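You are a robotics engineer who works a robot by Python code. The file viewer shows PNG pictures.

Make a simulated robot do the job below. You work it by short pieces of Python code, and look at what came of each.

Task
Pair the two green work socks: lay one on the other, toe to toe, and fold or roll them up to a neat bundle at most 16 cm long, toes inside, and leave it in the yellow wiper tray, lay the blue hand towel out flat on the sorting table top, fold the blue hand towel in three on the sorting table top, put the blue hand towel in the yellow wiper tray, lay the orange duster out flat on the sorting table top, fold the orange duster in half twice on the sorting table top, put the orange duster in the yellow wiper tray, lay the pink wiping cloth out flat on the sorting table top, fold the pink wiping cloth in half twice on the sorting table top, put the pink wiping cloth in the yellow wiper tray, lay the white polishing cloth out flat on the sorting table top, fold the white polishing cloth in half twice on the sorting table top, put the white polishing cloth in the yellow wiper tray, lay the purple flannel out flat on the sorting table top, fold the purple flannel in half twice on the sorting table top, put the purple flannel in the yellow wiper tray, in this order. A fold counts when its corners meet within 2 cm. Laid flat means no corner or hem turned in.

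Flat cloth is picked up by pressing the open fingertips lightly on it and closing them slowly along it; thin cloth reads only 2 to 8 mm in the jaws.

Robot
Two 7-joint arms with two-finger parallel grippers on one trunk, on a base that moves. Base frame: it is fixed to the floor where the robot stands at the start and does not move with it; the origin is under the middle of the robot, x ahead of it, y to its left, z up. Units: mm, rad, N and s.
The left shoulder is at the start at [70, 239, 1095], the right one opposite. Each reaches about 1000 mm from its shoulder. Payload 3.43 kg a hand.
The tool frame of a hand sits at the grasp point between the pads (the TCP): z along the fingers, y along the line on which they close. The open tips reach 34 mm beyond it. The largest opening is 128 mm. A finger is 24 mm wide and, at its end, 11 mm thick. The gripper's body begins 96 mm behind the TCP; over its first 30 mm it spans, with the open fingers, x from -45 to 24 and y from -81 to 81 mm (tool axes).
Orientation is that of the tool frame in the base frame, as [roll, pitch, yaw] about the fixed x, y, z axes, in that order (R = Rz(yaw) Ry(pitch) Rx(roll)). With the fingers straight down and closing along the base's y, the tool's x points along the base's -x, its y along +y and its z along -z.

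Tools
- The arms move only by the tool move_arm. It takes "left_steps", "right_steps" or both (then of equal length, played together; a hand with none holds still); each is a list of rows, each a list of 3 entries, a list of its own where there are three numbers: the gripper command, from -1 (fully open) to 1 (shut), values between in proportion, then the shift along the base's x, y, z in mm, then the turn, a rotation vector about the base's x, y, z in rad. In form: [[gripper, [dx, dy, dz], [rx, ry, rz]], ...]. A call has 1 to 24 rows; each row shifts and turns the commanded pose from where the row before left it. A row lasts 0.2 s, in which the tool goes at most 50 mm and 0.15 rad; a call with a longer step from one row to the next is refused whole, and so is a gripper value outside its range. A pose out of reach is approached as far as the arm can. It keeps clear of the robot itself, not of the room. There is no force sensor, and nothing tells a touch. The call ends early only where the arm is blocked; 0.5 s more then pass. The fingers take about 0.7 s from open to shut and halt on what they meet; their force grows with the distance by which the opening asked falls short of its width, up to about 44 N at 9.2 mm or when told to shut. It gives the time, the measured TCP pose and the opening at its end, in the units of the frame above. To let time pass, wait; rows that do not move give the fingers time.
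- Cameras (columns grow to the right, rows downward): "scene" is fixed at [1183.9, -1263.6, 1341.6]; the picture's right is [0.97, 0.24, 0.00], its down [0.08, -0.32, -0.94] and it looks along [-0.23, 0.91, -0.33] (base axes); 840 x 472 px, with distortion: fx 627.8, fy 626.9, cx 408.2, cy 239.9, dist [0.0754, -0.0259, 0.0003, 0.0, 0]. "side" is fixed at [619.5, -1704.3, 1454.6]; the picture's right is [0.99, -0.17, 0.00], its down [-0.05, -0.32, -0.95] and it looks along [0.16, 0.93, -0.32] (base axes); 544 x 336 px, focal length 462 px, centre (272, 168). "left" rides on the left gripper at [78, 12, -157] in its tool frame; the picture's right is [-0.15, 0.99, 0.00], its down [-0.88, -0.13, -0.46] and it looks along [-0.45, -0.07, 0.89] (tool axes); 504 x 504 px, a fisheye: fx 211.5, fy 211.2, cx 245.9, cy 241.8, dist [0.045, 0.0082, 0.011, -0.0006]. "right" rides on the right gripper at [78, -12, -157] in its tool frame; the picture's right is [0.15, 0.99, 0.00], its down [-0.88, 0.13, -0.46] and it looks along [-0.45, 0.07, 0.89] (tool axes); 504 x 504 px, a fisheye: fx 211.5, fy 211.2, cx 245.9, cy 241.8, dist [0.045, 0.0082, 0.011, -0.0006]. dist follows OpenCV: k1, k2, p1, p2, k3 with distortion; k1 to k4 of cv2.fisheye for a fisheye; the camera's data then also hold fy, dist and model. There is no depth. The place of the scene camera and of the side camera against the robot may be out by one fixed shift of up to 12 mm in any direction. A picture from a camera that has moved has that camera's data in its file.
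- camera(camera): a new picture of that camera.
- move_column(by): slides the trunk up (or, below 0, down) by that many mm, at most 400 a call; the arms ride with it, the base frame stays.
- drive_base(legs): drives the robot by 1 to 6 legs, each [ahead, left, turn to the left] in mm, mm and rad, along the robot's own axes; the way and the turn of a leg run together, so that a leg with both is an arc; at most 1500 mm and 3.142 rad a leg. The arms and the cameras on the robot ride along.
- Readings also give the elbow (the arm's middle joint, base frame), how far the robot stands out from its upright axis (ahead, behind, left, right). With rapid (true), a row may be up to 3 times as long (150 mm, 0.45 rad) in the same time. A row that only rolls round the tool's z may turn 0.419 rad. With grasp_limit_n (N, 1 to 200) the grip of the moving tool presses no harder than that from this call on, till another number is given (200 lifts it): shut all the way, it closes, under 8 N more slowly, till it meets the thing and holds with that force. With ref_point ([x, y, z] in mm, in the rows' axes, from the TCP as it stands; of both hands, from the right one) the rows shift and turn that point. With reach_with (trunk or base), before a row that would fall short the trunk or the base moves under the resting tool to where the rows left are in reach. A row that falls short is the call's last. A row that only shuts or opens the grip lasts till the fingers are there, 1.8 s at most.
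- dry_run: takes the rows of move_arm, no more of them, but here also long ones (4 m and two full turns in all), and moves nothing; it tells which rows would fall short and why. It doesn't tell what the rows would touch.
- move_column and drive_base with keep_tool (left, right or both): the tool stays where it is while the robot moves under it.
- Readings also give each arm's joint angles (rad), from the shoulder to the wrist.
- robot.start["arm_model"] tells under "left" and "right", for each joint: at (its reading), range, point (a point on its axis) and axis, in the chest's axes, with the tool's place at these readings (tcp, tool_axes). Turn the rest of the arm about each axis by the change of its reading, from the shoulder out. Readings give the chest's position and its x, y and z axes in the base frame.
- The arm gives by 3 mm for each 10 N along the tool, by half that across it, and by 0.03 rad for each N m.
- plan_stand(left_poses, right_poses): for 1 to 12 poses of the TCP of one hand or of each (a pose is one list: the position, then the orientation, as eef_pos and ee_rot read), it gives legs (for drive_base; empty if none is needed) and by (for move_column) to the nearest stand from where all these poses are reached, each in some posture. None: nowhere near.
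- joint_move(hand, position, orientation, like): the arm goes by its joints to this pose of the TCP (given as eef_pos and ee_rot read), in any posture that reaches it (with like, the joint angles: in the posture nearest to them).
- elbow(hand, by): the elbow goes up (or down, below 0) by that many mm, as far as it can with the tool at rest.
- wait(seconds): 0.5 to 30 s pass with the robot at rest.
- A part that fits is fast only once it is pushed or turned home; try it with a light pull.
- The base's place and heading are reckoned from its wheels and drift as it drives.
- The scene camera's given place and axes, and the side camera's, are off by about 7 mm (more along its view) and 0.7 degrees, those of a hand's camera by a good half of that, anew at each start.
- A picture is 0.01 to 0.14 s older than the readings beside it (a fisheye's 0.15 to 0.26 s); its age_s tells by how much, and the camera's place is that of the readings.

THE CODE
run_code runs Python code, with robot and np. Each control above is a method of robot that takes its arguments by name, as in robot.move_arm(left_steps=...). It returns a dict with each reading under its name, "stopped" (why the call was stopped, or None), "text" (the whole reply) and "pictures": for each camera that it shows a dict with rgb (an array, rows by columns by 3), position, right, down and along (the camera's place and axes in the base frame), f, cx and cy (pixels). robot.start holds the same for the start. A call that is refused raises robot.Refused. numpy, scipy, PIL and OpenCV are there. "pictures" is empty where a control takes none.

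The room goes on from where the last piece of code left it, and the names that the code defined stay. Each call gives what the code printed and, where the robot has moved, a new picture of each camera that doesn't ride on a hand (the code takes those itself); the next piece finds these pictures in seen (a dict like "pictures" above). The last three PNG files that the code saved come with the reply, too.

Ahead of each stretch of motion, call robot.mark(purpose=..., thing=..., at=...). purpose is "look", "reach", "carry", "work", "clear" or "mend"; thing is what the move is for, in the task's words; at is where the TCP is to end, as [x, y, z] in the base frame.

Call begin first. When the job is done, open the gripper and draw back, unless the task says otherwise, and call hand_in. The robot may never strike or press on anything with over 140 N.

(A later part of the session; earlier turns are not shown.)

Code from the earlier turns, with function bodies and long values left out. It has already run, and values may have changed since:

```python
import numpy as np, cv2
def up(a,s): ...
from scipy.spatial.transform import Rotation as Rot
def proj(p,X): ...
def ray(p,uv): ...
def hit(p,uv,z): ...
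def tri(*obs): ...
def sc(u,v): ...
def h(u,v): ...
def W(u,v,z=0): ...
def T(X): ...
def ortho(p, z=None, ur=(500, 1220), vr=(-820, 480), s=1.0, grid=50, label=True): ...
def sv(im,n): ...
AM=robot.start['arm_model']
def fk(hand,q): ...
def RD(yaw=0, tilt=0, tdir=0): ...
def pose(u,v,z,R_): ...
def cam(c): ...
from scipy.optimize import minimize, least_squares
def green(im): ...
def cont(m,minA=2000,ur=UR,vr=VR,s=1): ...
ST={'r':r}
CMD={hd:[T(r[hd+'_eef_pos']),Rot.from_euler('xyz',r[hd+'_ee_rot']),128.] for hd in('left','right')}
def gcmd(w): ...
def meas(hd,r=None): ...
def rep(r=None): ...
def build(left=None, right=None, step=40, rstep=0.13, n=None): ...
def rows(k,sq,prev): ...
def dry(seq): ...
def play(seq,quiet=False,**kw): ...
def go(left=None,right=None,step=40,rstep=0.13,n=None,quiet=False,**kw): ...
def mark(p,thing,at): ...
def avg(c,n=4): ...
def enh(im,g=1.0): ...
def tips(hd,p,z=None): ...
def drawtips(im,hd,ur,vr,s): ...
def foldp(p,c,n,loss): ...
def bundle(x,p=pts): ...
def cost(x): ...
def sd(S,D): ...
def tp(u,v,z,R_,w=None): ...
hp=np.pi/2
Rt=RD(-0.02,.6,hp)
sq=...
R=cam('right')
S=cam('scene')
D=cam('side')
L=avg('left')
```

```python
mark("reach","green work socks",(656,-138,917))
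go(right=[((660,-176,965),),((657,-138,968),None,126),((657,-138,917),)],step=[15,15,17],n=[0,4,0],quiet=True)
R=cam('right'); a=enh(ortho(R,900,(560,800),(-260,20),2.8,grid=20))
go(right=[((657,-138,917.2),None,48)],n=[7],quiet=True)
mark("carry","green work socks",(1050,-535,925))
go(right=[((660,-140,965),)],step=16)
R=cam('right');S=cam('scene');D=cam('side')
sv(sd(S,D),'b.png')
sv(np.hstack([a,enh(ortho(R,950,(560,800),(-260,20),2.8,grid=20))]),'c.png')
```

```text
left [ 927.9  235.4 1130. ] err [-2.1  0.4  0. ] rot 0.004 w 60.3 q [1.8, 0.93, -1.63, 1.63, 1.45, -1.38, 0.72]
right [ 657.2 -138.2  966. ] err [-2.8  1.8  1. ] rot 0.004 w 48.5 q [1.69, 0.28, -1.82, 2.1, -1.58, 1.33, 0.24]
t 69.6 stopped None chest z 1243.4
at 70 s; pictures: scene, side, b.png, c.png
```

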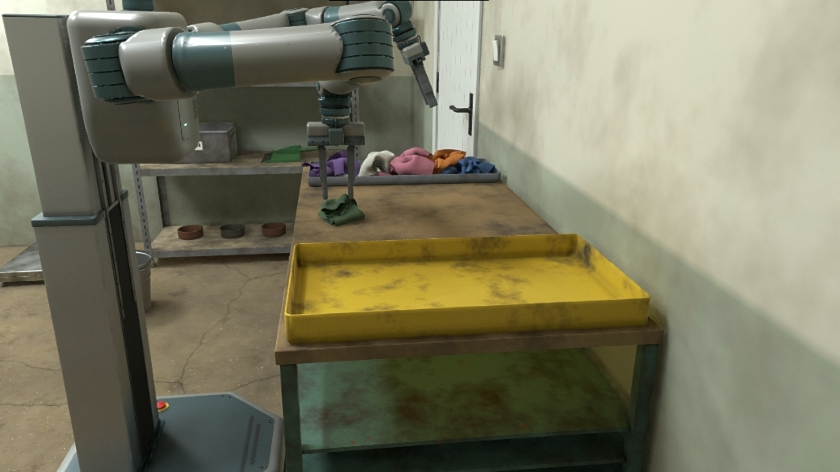

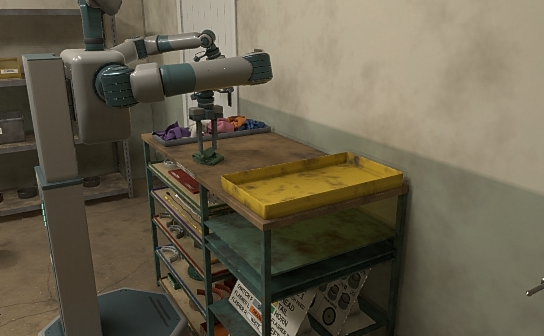

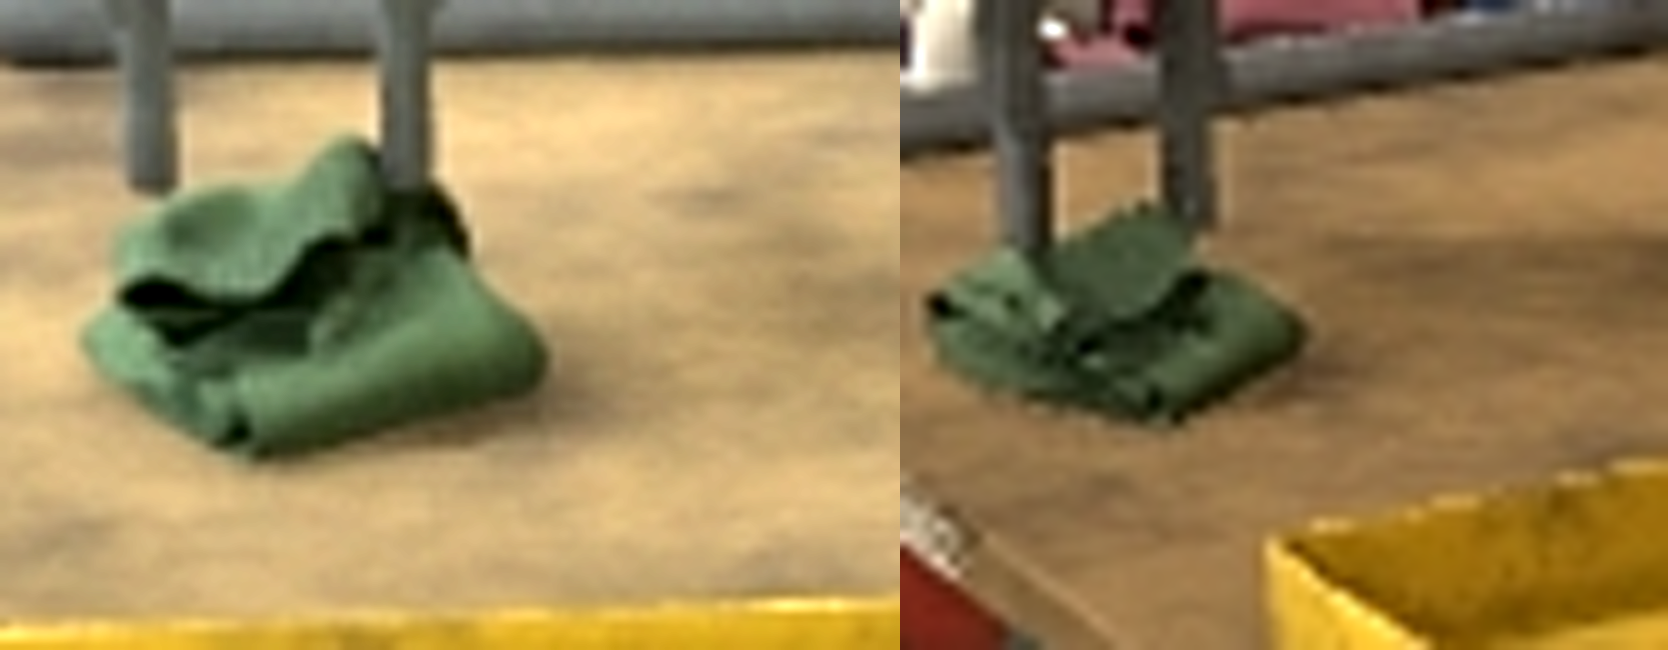

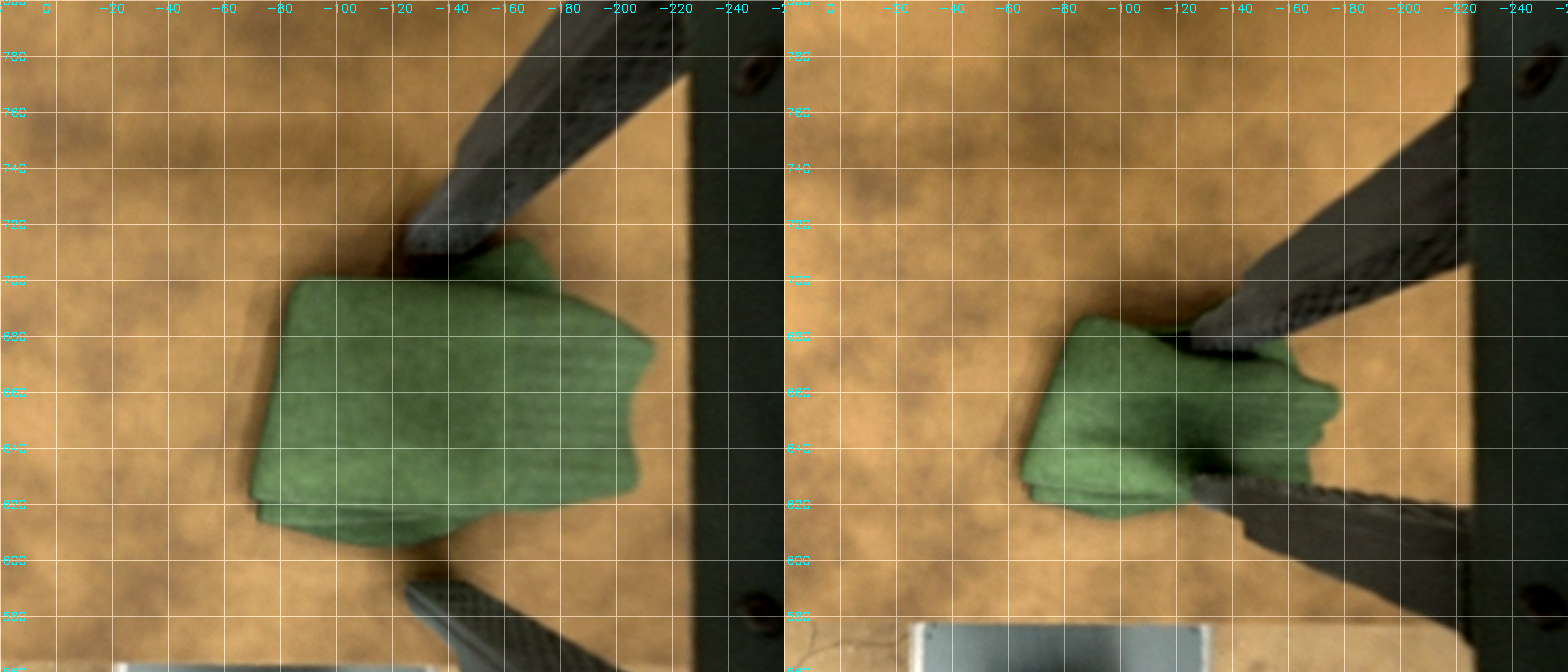

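```python
mark("mend","green work socks",(657,-138,966))
r=robot.move_column(by=170,keep_tool='both'); ST['r']=r; print(r['text']); rep()
R=avg('right')
sv(enh(ortho(R,895,(520,800),(-260,20),2.8,grid=20)),'c.png')
Re=RD(-hp,0.8,0)
print(dry(build(right=[((660,-138,966),None,120),((660,-138,917),),((590,-138,917),),tp(545,-138,890,Re,100)])))
print(dry(build(right=[tp(560,-138,900,Re),tp(560,-138,1030,Re),tp(1060,-535,1030,Re),tp(1030,-535,900,Re)])))
```

```text
t: 72.9
left_eef_pos: [779.2, 556.6, 1129.5]
left_ee_rot: [3.14, 0.398, -2.768]
left_gripper_width: 60.3
left_joint angles: [1.557, 0.939, -1.721, 1.656, 1.257, -1.119, 0.81]
left_elbow: [363.7, 600.0, 1403.9]
right_eef_pos: [663.3, 109.7, 964.0]
right_ee_rot: [-3.138, 0.001, 1.944]
right_gripper_width: 48.5
right_joint angles: [1.429, 0.229, -2.025, 1.951, -1.899, 1.183, 0.246]
right_elbow: [812.2, -163.5, 1339.6]
trunk travel left (down, up): [-895.0, 45.0]
robot x, y, heading: [248.4, -53.0, 0.371]
stands out: [741.0, 299.0, 646.0, 380.0]
chest position: [251.6, -49.4, 1413.6]
chest axes: [[0.9315, 0.3637, -0.0043], [-0.3637, 0.9315, -0.0014], [0.0035, 0.0029, 1.0]]
left [ 928.   236.2 1129.5] err [-2.   1.2 -0.5] rot 0.004 w 60.3 q [1.56, 0.94, -1.72, 1.66, 1.26, -1.12, 0.81]
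right [ 657.9 -138.2  964. ] err [-2.1  1.8 -1. ] rot 0.004 w 48.5 q [1.43, 0.23, -2.02, 1.95, -1.9, 1.18, 0.25]
t 72.9 stopped None chest z 1413.6
every row is in reach
right hand would fall short: row 8, 9, 10, 11, 12 (row 8: the arm would meet the robot's body; short by 17.0 mm and 0.0 rad; another posture of the arm reaches the last pose; with reach_with the robot looks for a place from which the rows are in reach)
at 73 s; pictures: scene, side, c.png
```

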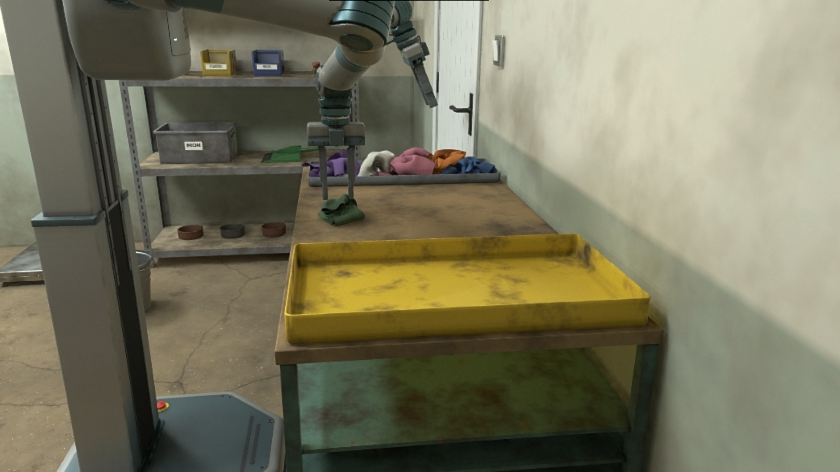

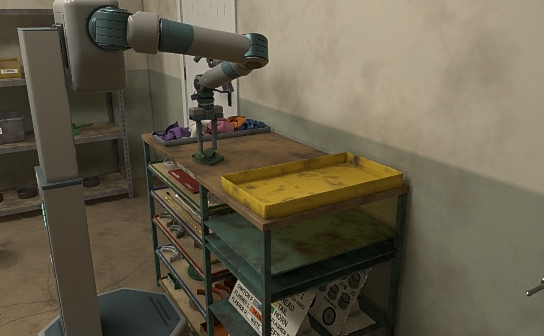

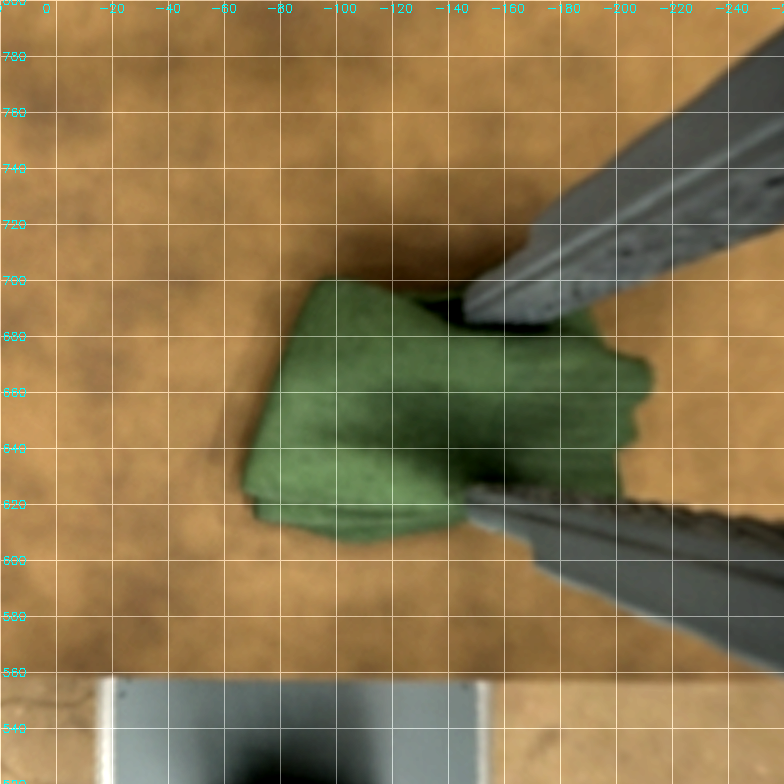

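```python
mark("reach","green work socks",(542,-138,921))
Re=RD(-hp,0.8,0); R5=RD(-hp,0.5,0)
go(right=[((656,-138,966),None,120),((655,-138,917),),((558,-138,917),)],step=[20,17,14],n=[2,0,0])
R=cam('right');S=cam('scene');D=cam('side')
sv(enh(ortho(R,890,(480,760),(-260,20),2.8,grid=20)),'c.png')
def sd2(S,D): return np.hstack([enh(up(S['rgb'][165:245,265:375],8)),cv2.resize(enh(D['rgb'][125:185,160:235]),(800,640),interpolation=cv2.INTER_CUBIC)])
sv(sd2(S,D),'b.png')
```

```text
left [ 927.6  235.5 1129.7] err [-2.4  0.5 -0.3] rot 0.004 w 60.3 q [1.56, 0.94, -1.72, 1.66, 1.26, -1.12, 0.81]
right [ 557.  -136.6  917.8] err [-1.   1.4  0.8] rot 0.007 w 119.6 q [1.28, 0.18, -2.09, 2.1, -2.13, 1.26, 0.52]
t 75.7 stopped None chest z 1413.1
at 76 s; pictures: scene, side, c.png, b.png
```

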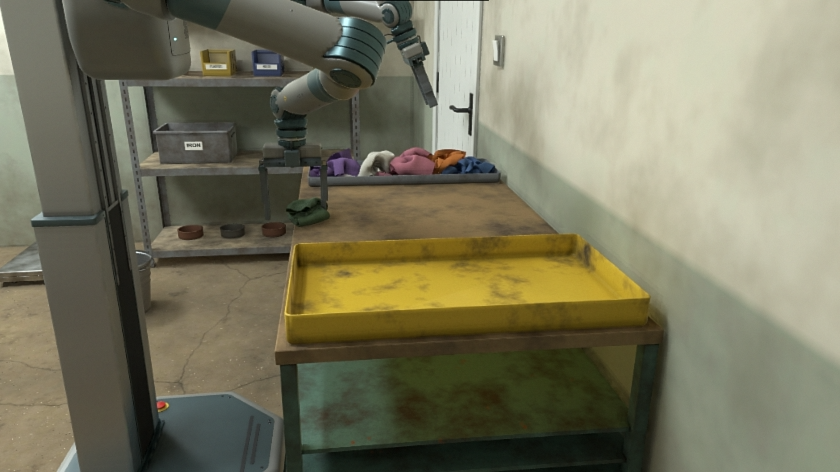

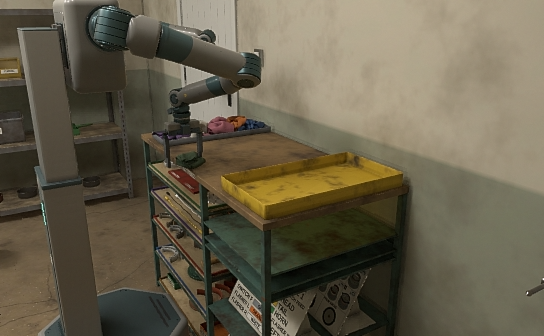

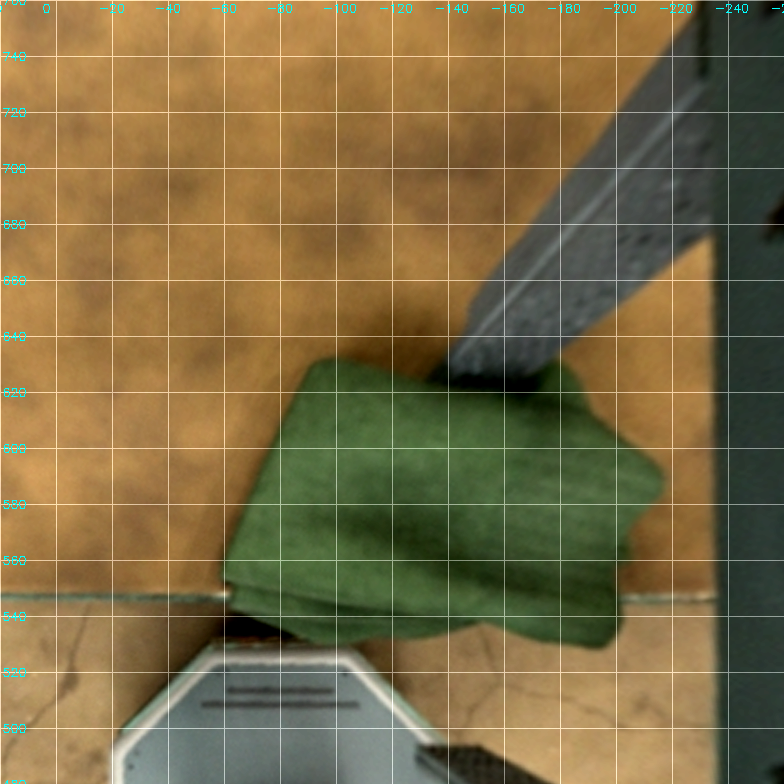

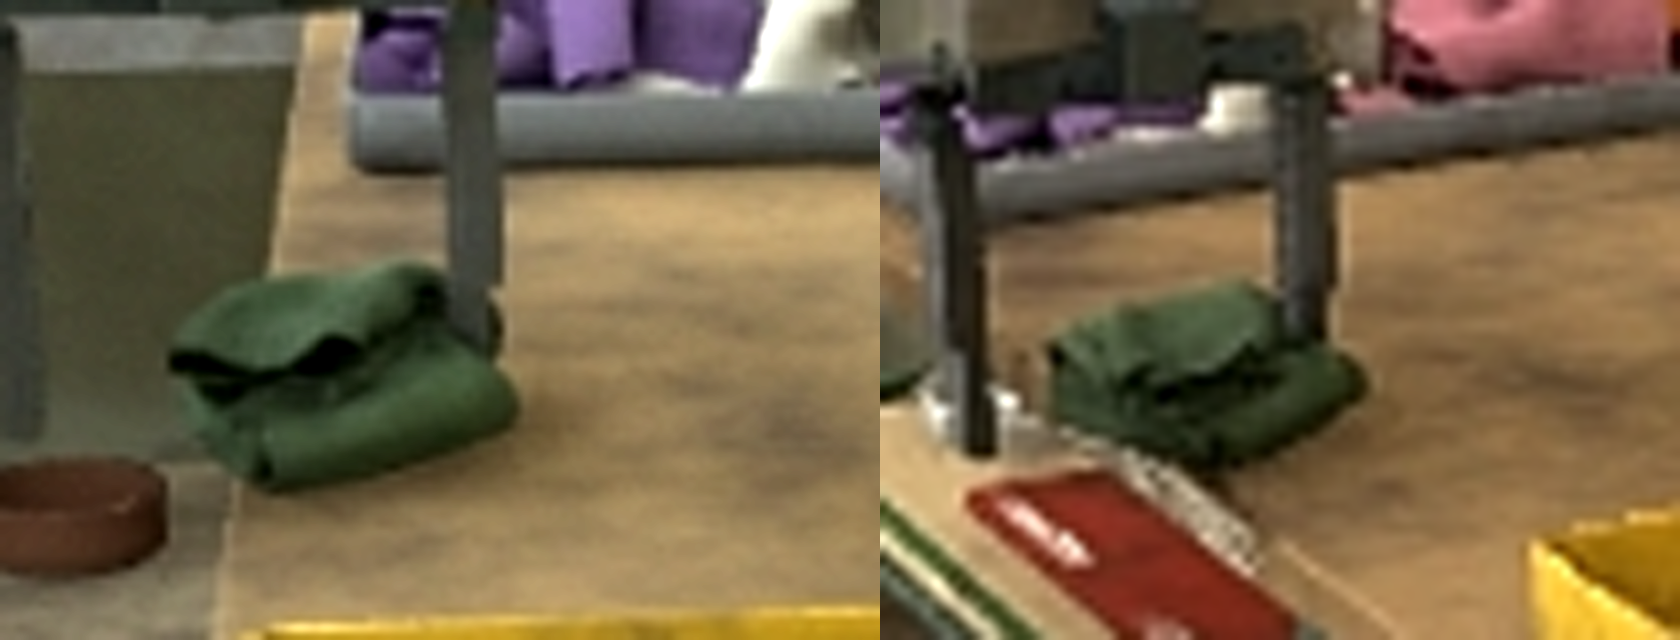

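```python
sq=build(right=[((547,-138,917),),tp(554,-136,890,RD(-hp,.1,0),120),tp(553,-133,912,R5),tp(564,-131,897,Re)],step=[12,12,14,14],rstep=.11)
print(dry(sq)); play(sq)
R=cam('right');S=cam('scene');D=cam('side')
sv(enh(up(R['rgb'][100:360,100:390],3)),'c.png')
sv(sd2(S,D),'b.png')
```

```text
every row is in reach
left [ 927.6  235.6 1129.4] err [-2.4  0.6 -0.6] rot 0.005 w 60.3 q [1.56, 0.94, -1.72, 1.66, 1.26, -1.12, 0.81]
right [ 536.8 -130.8  921.1] err [-2.8  0.2  0.4] rot 0.003 w 119.6 q [1.11, -0.18, -2.47, 2.18, -2.78, 2.02, 1.11]
t 78.0 stopped None chest z 1414.5
at 78 s; pictures: scene, side, c.png, b.png
```

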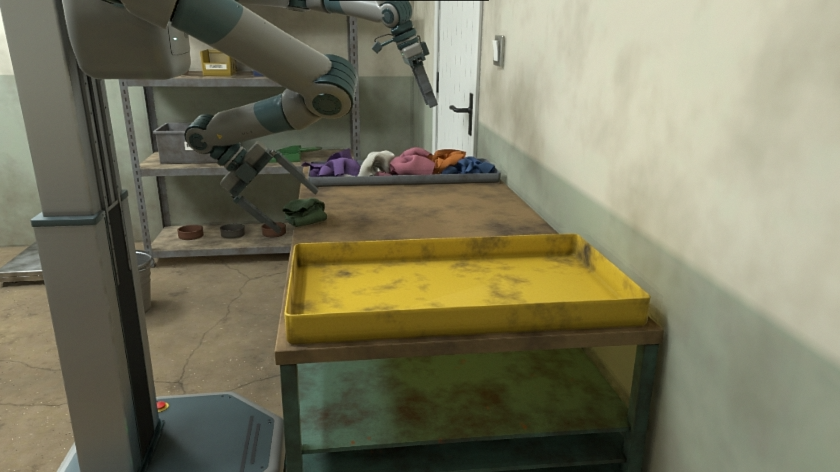

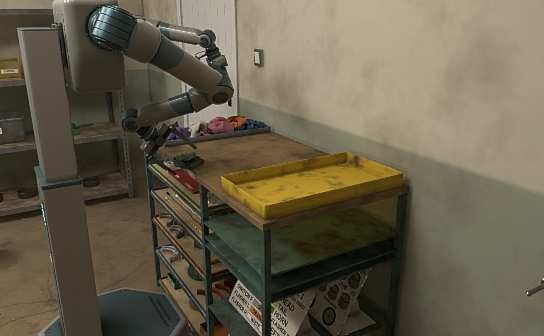

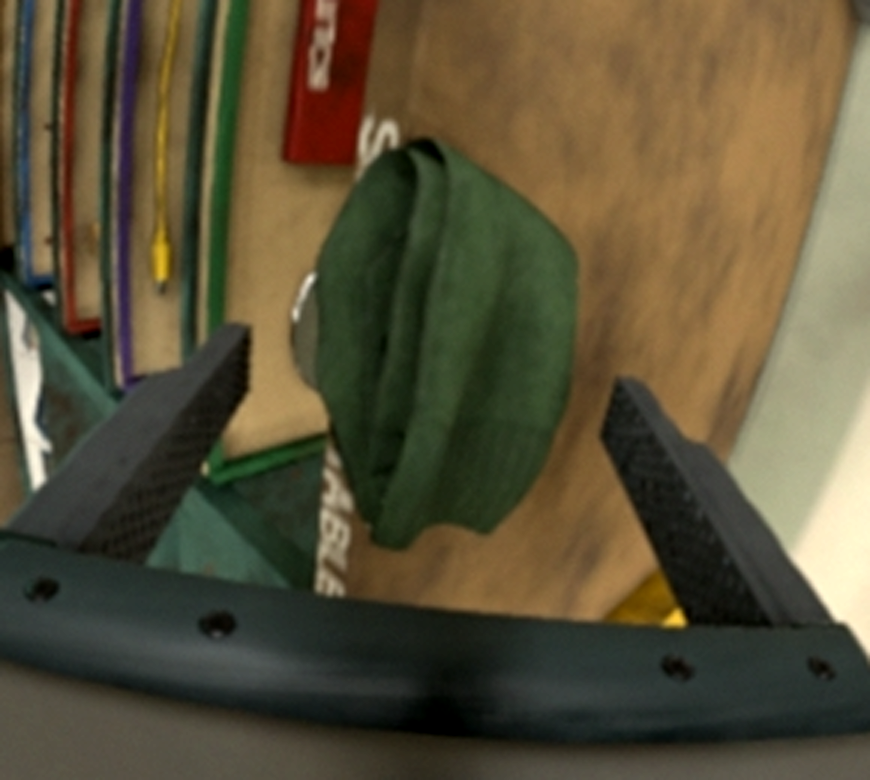

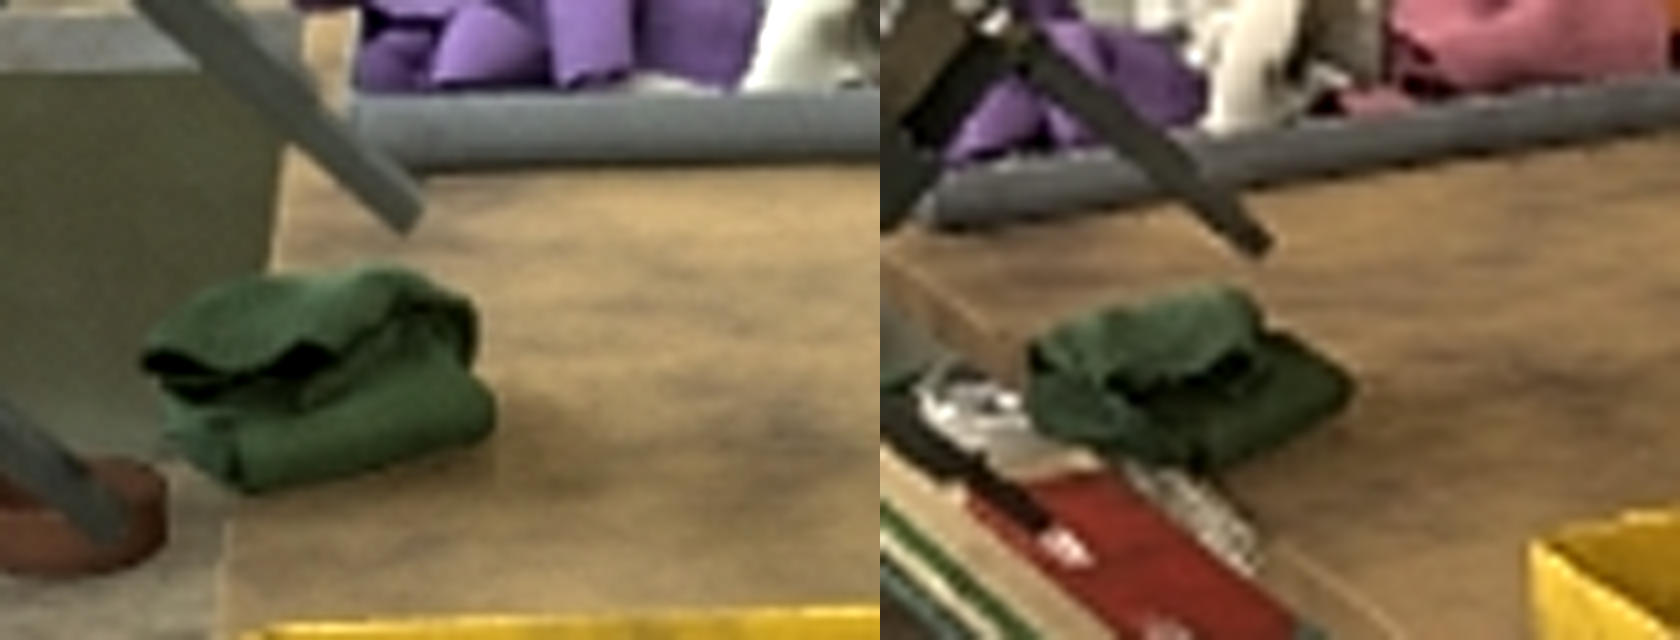

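```python
go(right=[tp(569,-131,902,Re,0)],n=[7])
R=cam('right');S=cam('scene');D=cam('side'); a=sd2(S,D); b=enh(up(R['rgb'][100:360,100:390],2.6))
mark("carry","green work socks",(1000,-535,925))
R7=RD(-hp,0.75,0)
sq=build(right=[tp(585,-135,935,R7),tp(640,-170,1000,R7)],step=[16,30]); print(dry(sq)); play(sq)
R=cam('right');S=cam('scene');D=cam('side')
sv(np.hstack([b,enh(up(R['rgb'][100:360,100:390],2.6))]),'c.png')
sv(a,'a.png'); sv(np.hstack([enh(up(S['rgb'][135:245,275:425],5.8))[:638],cv2.resize(enh(D['rgb'][110:185,160:255]),(800,638),interpolation=cv2.INTER_CUBIC)]),'b.png')
```

```text
left [ 927.7  235.4 1129.6] err [-2.3  0.4 -0.4] rot 0.003 w 60.3 q [1.56, 0.94, -1.72, 1.66, 1.26, -1.12, 0.81]
right [ 542.4 -129.3  926.6] err [-2.2  1.7  0.9] rot 0.006 w 11.5 q [1.12, -0.17, -2.46, 2.19, -2.77, 2.02, 1.1]
t 80.0 stopped None chest z 1414.5
every row is in reach
left [ 927.7  235.5 1129.5] err [-2.3  0.5 -0.5] rot 0.006 w 60.3 q [1.56, 0.94, -1.72, 1.66, 1.26, -1.12, 0.81]
right [ 613.9 -169.  1025.3] err [-2.9  1.   0.4] rot 0.004 w 11.1 q [1.45, -0.02, -2.33, 2.42, -2.62, 1.87, 1.07]
t 82.7 stopped None chest z 1414.3
at 83 s; pictures: scene, side, c.png, a.png, b.png
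```

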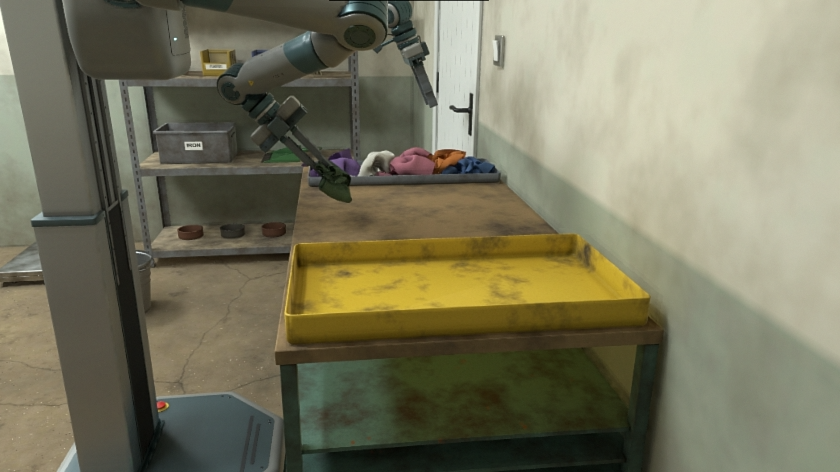

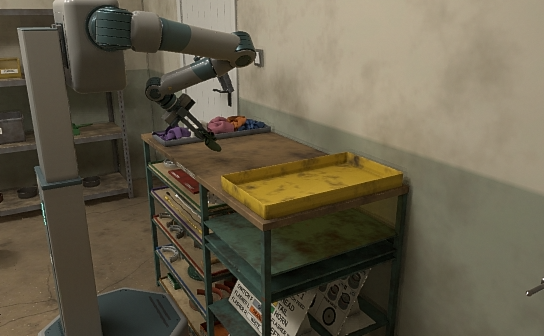

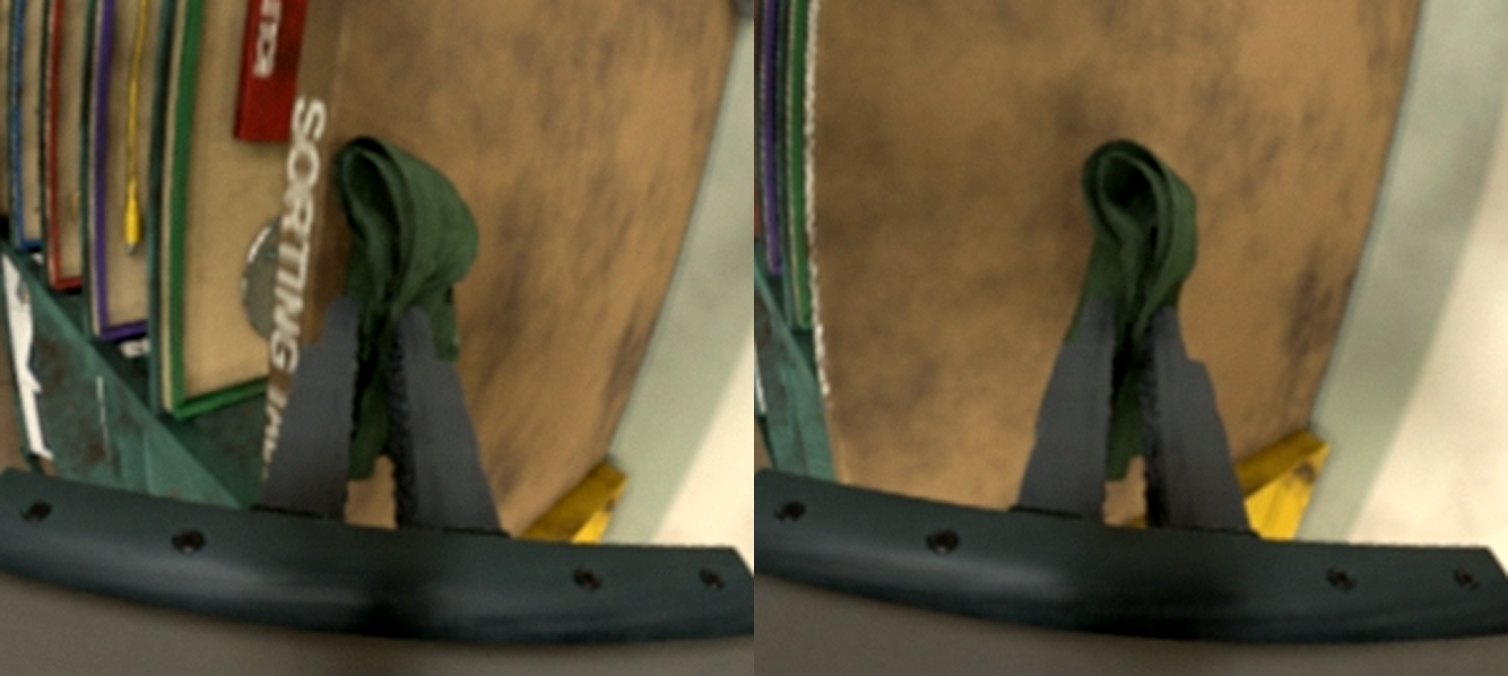

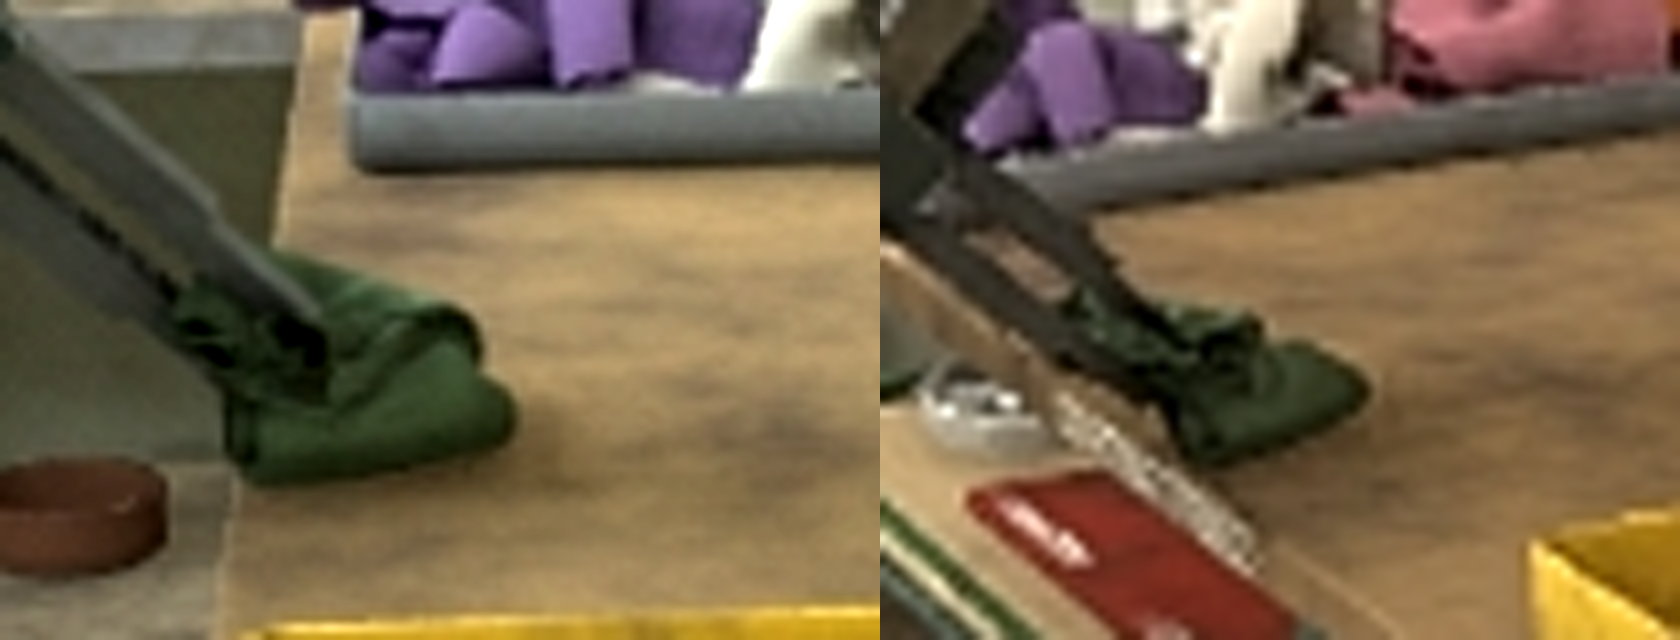

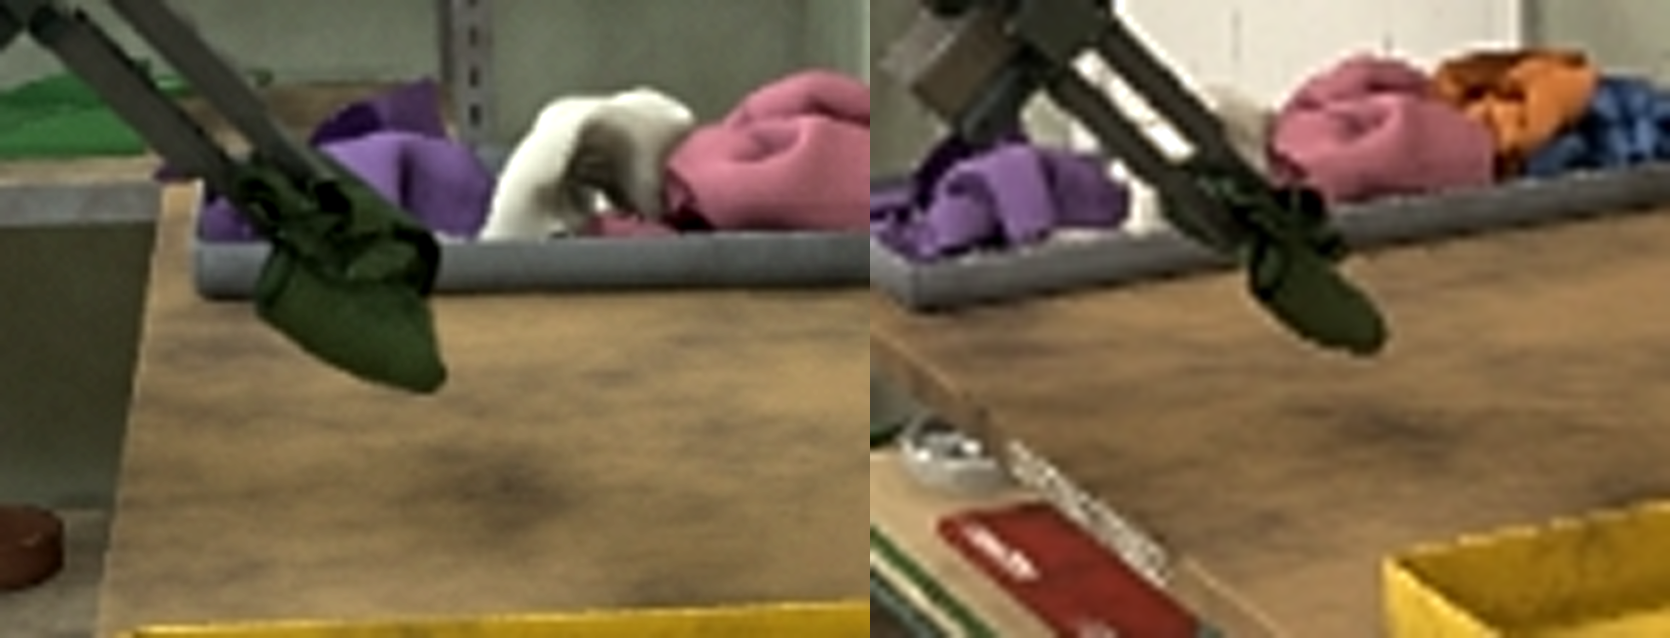

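```python
R85=RD(-hp,0.85,0)
mark("carry","green work socks",(1030,-543,927))
sq=build(right=[tp(800,-340,1020,R85),tp(1020,-530,1015,R85),tp(1058,-543,975,R85),tp(1058,-543,935,R85),tp(1052,-543,905,R85)],step=[45,45,25,16,12]); print(dry(sq)); play(sq)
R=cam('right');S=cam('scene');D=cam('side')
sv(enh(up(R['rgb'][100:360,100:390],2.6)),'c.png')
sv(np.hstack([enh(up(S['rgb'][200:310,470:620],5.8))[:638],cv2.resize(enh(D['rgb'][125:200,280:375]),(800,638),interpolation=cv2.INTER_CUBIC)]),'b.png')
```

```text
right hand would fall short: row 5, 6, 7 (row 5: joint 3, 5 at its end (1 is at the shoulder); short by 40.0 mm and 0.017 rad; another posture of the arm reaches the last pose; with reach_with the robot looks for a place from which the rows are in reach)
PROBLEM t: 84.2
left_eef_pos: [779.0, 556.2, 1129.5]
left_ee_rot: [-3.141, 0.399, -2.768]
left_gripper_width: 60.3
left_joint angles: [1.555, 0.939, -1.721, 1.656, 1.257, -1.117, 0.81]
left_elbow: [364.9, 603.1, 1405.6]
right_eef_pos: [772.9, -1.5, 1036.7]
right_ee_rot: [2.336, 0.005, 1.937]
right_gripper_width: 11.1
right_joint angles: [1.674, 0.274, -2.56, 2.391, -2.862, 1.534, 0.979]
right_elbow: [823.9, -189.6, 1431.2]
right hand out of reach, approached as far as the arm can: row 5 (row 5: joint 3, 5 at its end (1 is at the shoulder); short by 40.0 mm and 0.017 rad)
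right joints allow a turn about the tool's z of: [2.094, -3.84]
trunk travel left (down, up): [-895.0, 45.0]
robot x, y, heading: [248.4, -53.0, 0.371]
stands out: [741.0, 299.0, 646.0, 415.0]
chest position: [251.9, -48.8, 1415.5]
chest axes: [[0.9315, 0.3637, -0.0041], [-0.3637, 0.9315, -0.0013], [0.0033, 0.0027, 1.0]]
left [ 927.6  235.9 1129.5] err [-2.4  0.9 -0.5] rot 0.003 w 60.3 q [1.56, 0.94, -1.72, 1.66, 1.26, -1.12, 0.81]
right [ 719.8 -281.6 1036.7] err [-306.7  261.4  109.3] rot 0.045 w 11.1 q [1.67, 0.27, -2.56, 2.39, -2.86, 1.53, 0.98]
t 84.2 stopped None chest z 1415.5
Traceback (most recent call last):
  File "code33", line 4, in <module>
    sq=build(right=[tp(800,-340,1020,R85),tp(1020,-530,1015,R85),tp(1058,-543,975,R85),tp(1058,-543,935,R85),tp(1052,-543,905,R85)],step=[45,45,25,16,12]); print(dry(sq)); play(sq)
                                                                                                                                                                            ~~~~^^^^
  File "code6", line 68, in play
    raise RuntimeError('stopped')
RuntimeError: stopped
at 84 s; pictures: scene, side
```

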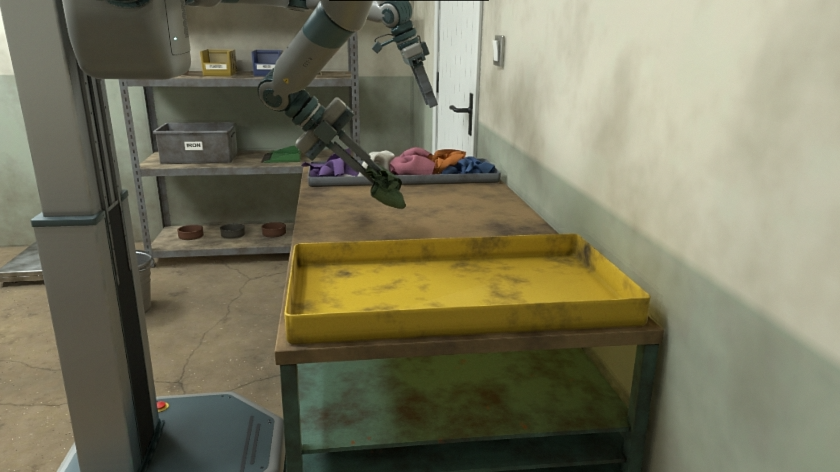

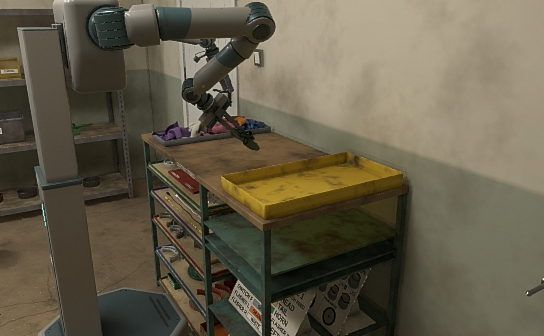

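```python
_play=play
def play(seq,quiet=False,force=False,**kw):
    if not force:
        t=dry(seq)
        if 'every row is in reach' not in t: raise RuntimeError('dry: '+t)
    return _play(seq,quiet,**kw)
def chest(r=None):
    r=r or ST['r']; return np.array(r['chest position']),np.array(r['chest axes']).T
def FK(hd,q,cz=None):
    c,Ax=chest(); c=c.copy()
    if cz: c[2]=cz
    x,Rm,pts=fk(hd,q); return T(c+Ax@x),Rot.from_matrix(Ax@Rm),np.array([T(c+Ax@p) for p in pts])
def IK(hd,p,R_,q0,ez=None,cz=None):
    rg=np.array(AM[hd]['range'])
    def f(q):
        x,Rq,pts=FK(hd,q,cz)
        return np.r_[x-p,300*(Rq*R_.inv()).as_rotvec(),(q-q0)*(0.5 if ez is None else .05),[0 if ez is None else .3*(pts[3][2]-ez)]]
    s=least_squares(f,np.clip(q0,rg[:,0]+1e-3,rg[:,1]-1e-3),bounds=(rg[:,0],rg[:,1])); x,Rq,pts=FK(hd,s.x,cz)
    return s.x,np.linalg.norm(x-p),pts
q=np.array(ST['r']['right_joint angles']); print(FK('right',q)[0])
for ez in(1430,1380,1330,1280,1230):
    qq,e,pts=IK('right',*CMD['right'][:2],q,ez); print(ez,qq.round(2),round(e,1),pts[3].round())
    p,R_,_=tp(1052,-543,905,R85); q2,e,pts=IK('right',p,R_,qq,ez-60); print('   end',q2.round(2),round(e,1),pts[3].round())
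```

```text
[ 716.63913779 -281.41617736 1040.6787016 ]
1430 [ 1.67  0.28 -2.55  2.38 -2.86  1.52  0.96] 0.1 [ 700. -477. 1430.]
   end [ 1.36  0.67 -2.22  1.16 -2.86  0.34  0.23] 4.9 [ 622. -622. 1325.]
1380 [ 1.55  0.42 -2.37  2.37 -2.86  1.58  0.75] 1.9 [ 683. -528. 1386.]
   end [ 1.29  0.71 -2.08  1.16 -2.86  0.36  0.12] 1.6 [ 610. -631. 1306.]
1330 [ 1.43  0.51 -2.2   2.37 -2.86  1.62  0.57] 4.1 [ 663. -562. 1345.]
   end [ 1.14  0.75 -1.77  1.16 -2.75  0.4  -0.21] 0.0 [ 585. -643. 1270.]
1280 [ 1.31  0.58 -2.02  2.37 -2.86  1.66  0.41] 6.3 [ 642. -585. 1307.]
   end [ 0.92  0.74 -1.34  1.16 -2.64  0.49 -0.62] 0.0 [ 556. -642. 1220.]
1230 [ 1.19  0.62 -1.85  2.37 -2.86  1.69  0.26] 8.5 [ 619. -600. 1271.]
   end [ 0.73  0.68 -0.93  1.16 -2.61  0.59 -0.96] 0.0 [ 532. -624. 1170.]
at 84 s; pictures: none, as the robot has not moved
```

```python
for tm,te in((.55,.85),(.45,.75),(.4,.65)):
    Rm_=RD(-hp,tm,0); Re_=RD(-hp,te,0)
    sq=build(right=[tp(800,-340,1025,Rm_),tp(1010,-530,1020,Rm_),tp(1058,-543,975,Re_),tp(1058,-543,935,Re_),tp(1052,-543,905,Re_)],step=[25,45,25,16,12]); print(tm,te,dry(sq))
```

```text
0.55 0.85 every row is in reach
0.45 0.75 every row is in reach
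0.4 0.65 every row is in reach
at 84 s; pictures: scene, side
```

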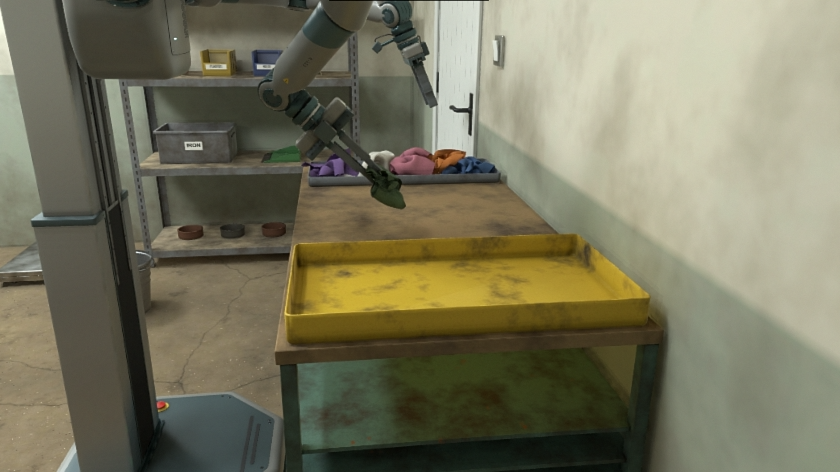

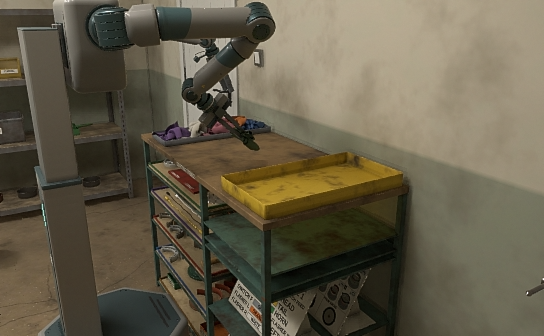

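```python
Rm_=RD(-hp,.55,0)
mark("carry","green work socks",(1027,-543,927))
go(right=[tp(800,-340,1025,Rm_),tp(1010,-530,1020,Rm_),tp(1058,-543,975,R85),tp(1058,-543,935,R85),tp(1052,-543,905,R85)],step=[25,45,25,16,12])
R=cam('right');S=cam('scene');D=cam('side')
sv(enh(up(R['rgb'][100:360,100:390],2.6)),'c.png')
def sd3(S,D): return np.hstack([enh(up(S['rgb'][200:310,470:620],5.8))[:638],cv2.resize(enh(D['rgb'][125:200,280:375]),(800,638),interpolation=cv2.INTER_CUBIC)])
sv(sd3(S,D),'b.png')
```

```text
left [ 927.6  234.2 1130. ] err [-2.4 -0.8  0. ] rot 0.004 w 60.3 q [1.55, 0.94, -1.72, 1.66, 1.25, -1.12, 0.81]
right [1026.7 -543.1  929.2] err [ 0.2 -0.1  1.8] rot 0.003 w 10.6 q [1.17, 0.75, -1.83, 1.19, -2.8, 0.42, -0.12]
t 89.6 stopped None chest z 1416.0
at 90 s; pictures: scene, side, c.png, b.png
```

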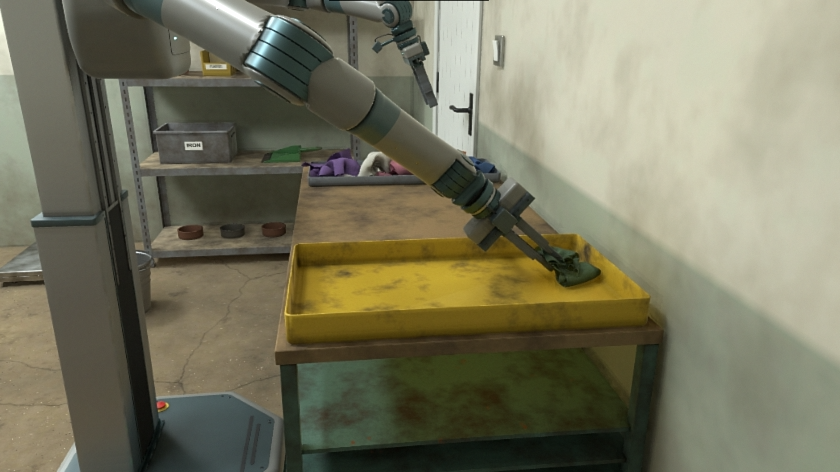

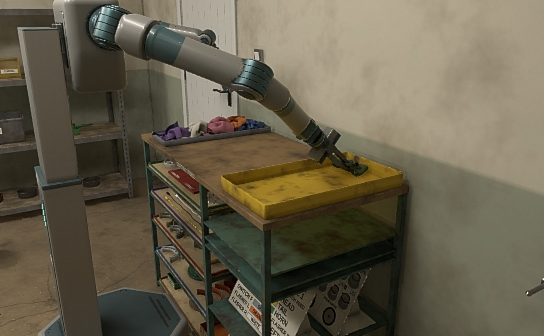

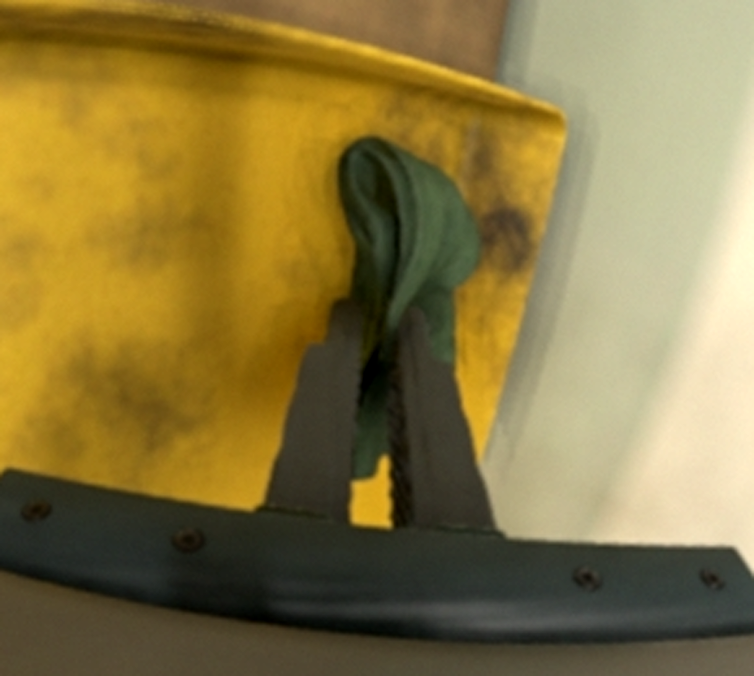

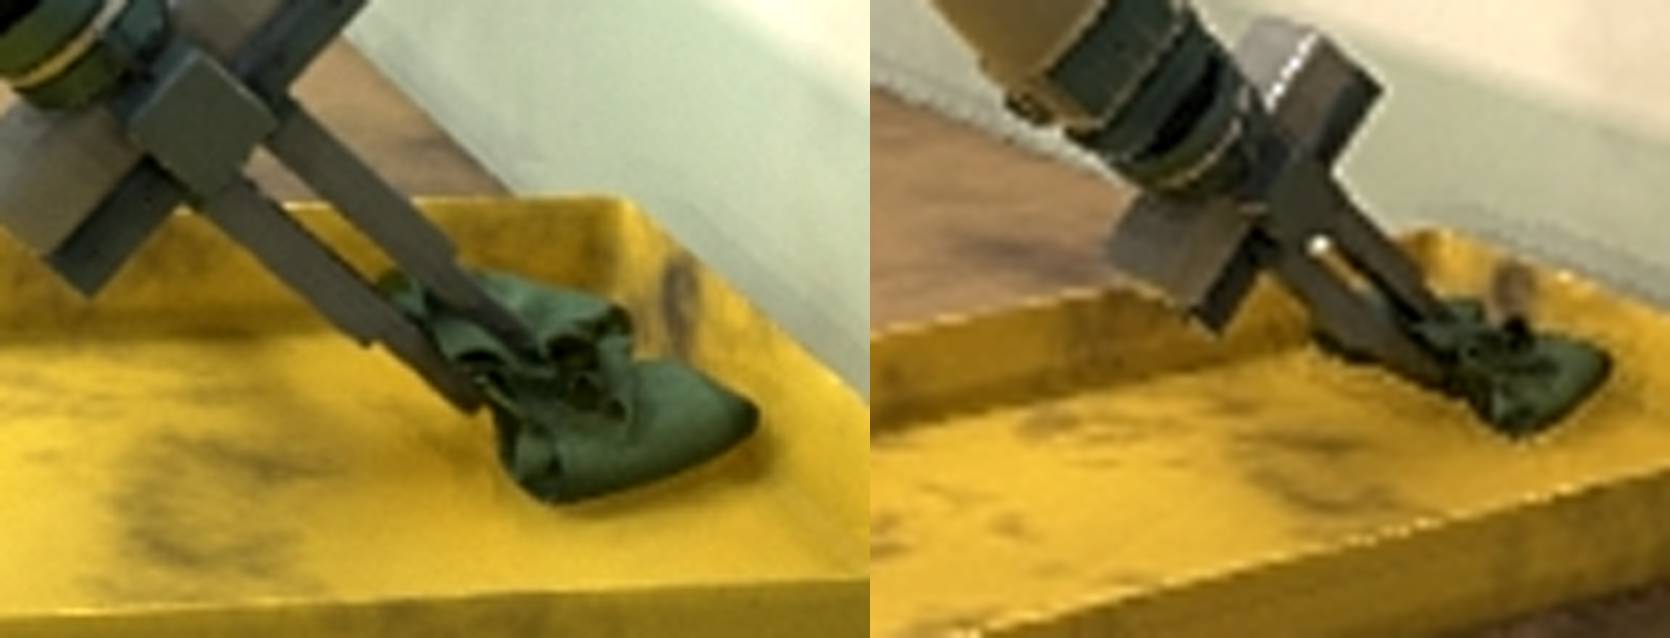

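```python
mark("clear","green work socks",(900,-500,1090))
go(right=[tp(1065,-543,921,R85,56),tp(1015,-543,925,R85),tp(975,-535,975,RD(-hp,.6,0)),tp(960,-500,1060,RD(-hp,.3,0))],step=[10,14,25,40],n=[3,0,0,0])
R=avg('right');S=avg('scene');D=cam('side')
sv(enh(ortho(R,905,(940,1180),(-680,-400),3,grid=20)),'c.png')
sv(sd3(S,D),'b.png')
L=avg('left'); sv(enh(up(L['rgb'][130:250,195:325],9)),'a.png')
```

```text
left [ 927.6  234.1 1130. ] err [-2.4 -0.9  0. ] rot 0.004 w 60.3 q [1.57, 0.94, -1.73, 1.66, 1.26, -1.12, 0.81]
right [ 950.8 -499.4 1090.9] err [ 0.9  0.6 -1.6] rot 0.010 w 55.8 q [1.72, 0.78, -2.09, 1.48, -1.64, 0.93, -0.82]
t 92.7 stopped None chest z 1412.4
at 93 s; pictures: scene, side, c.png, b.png, a.png
```

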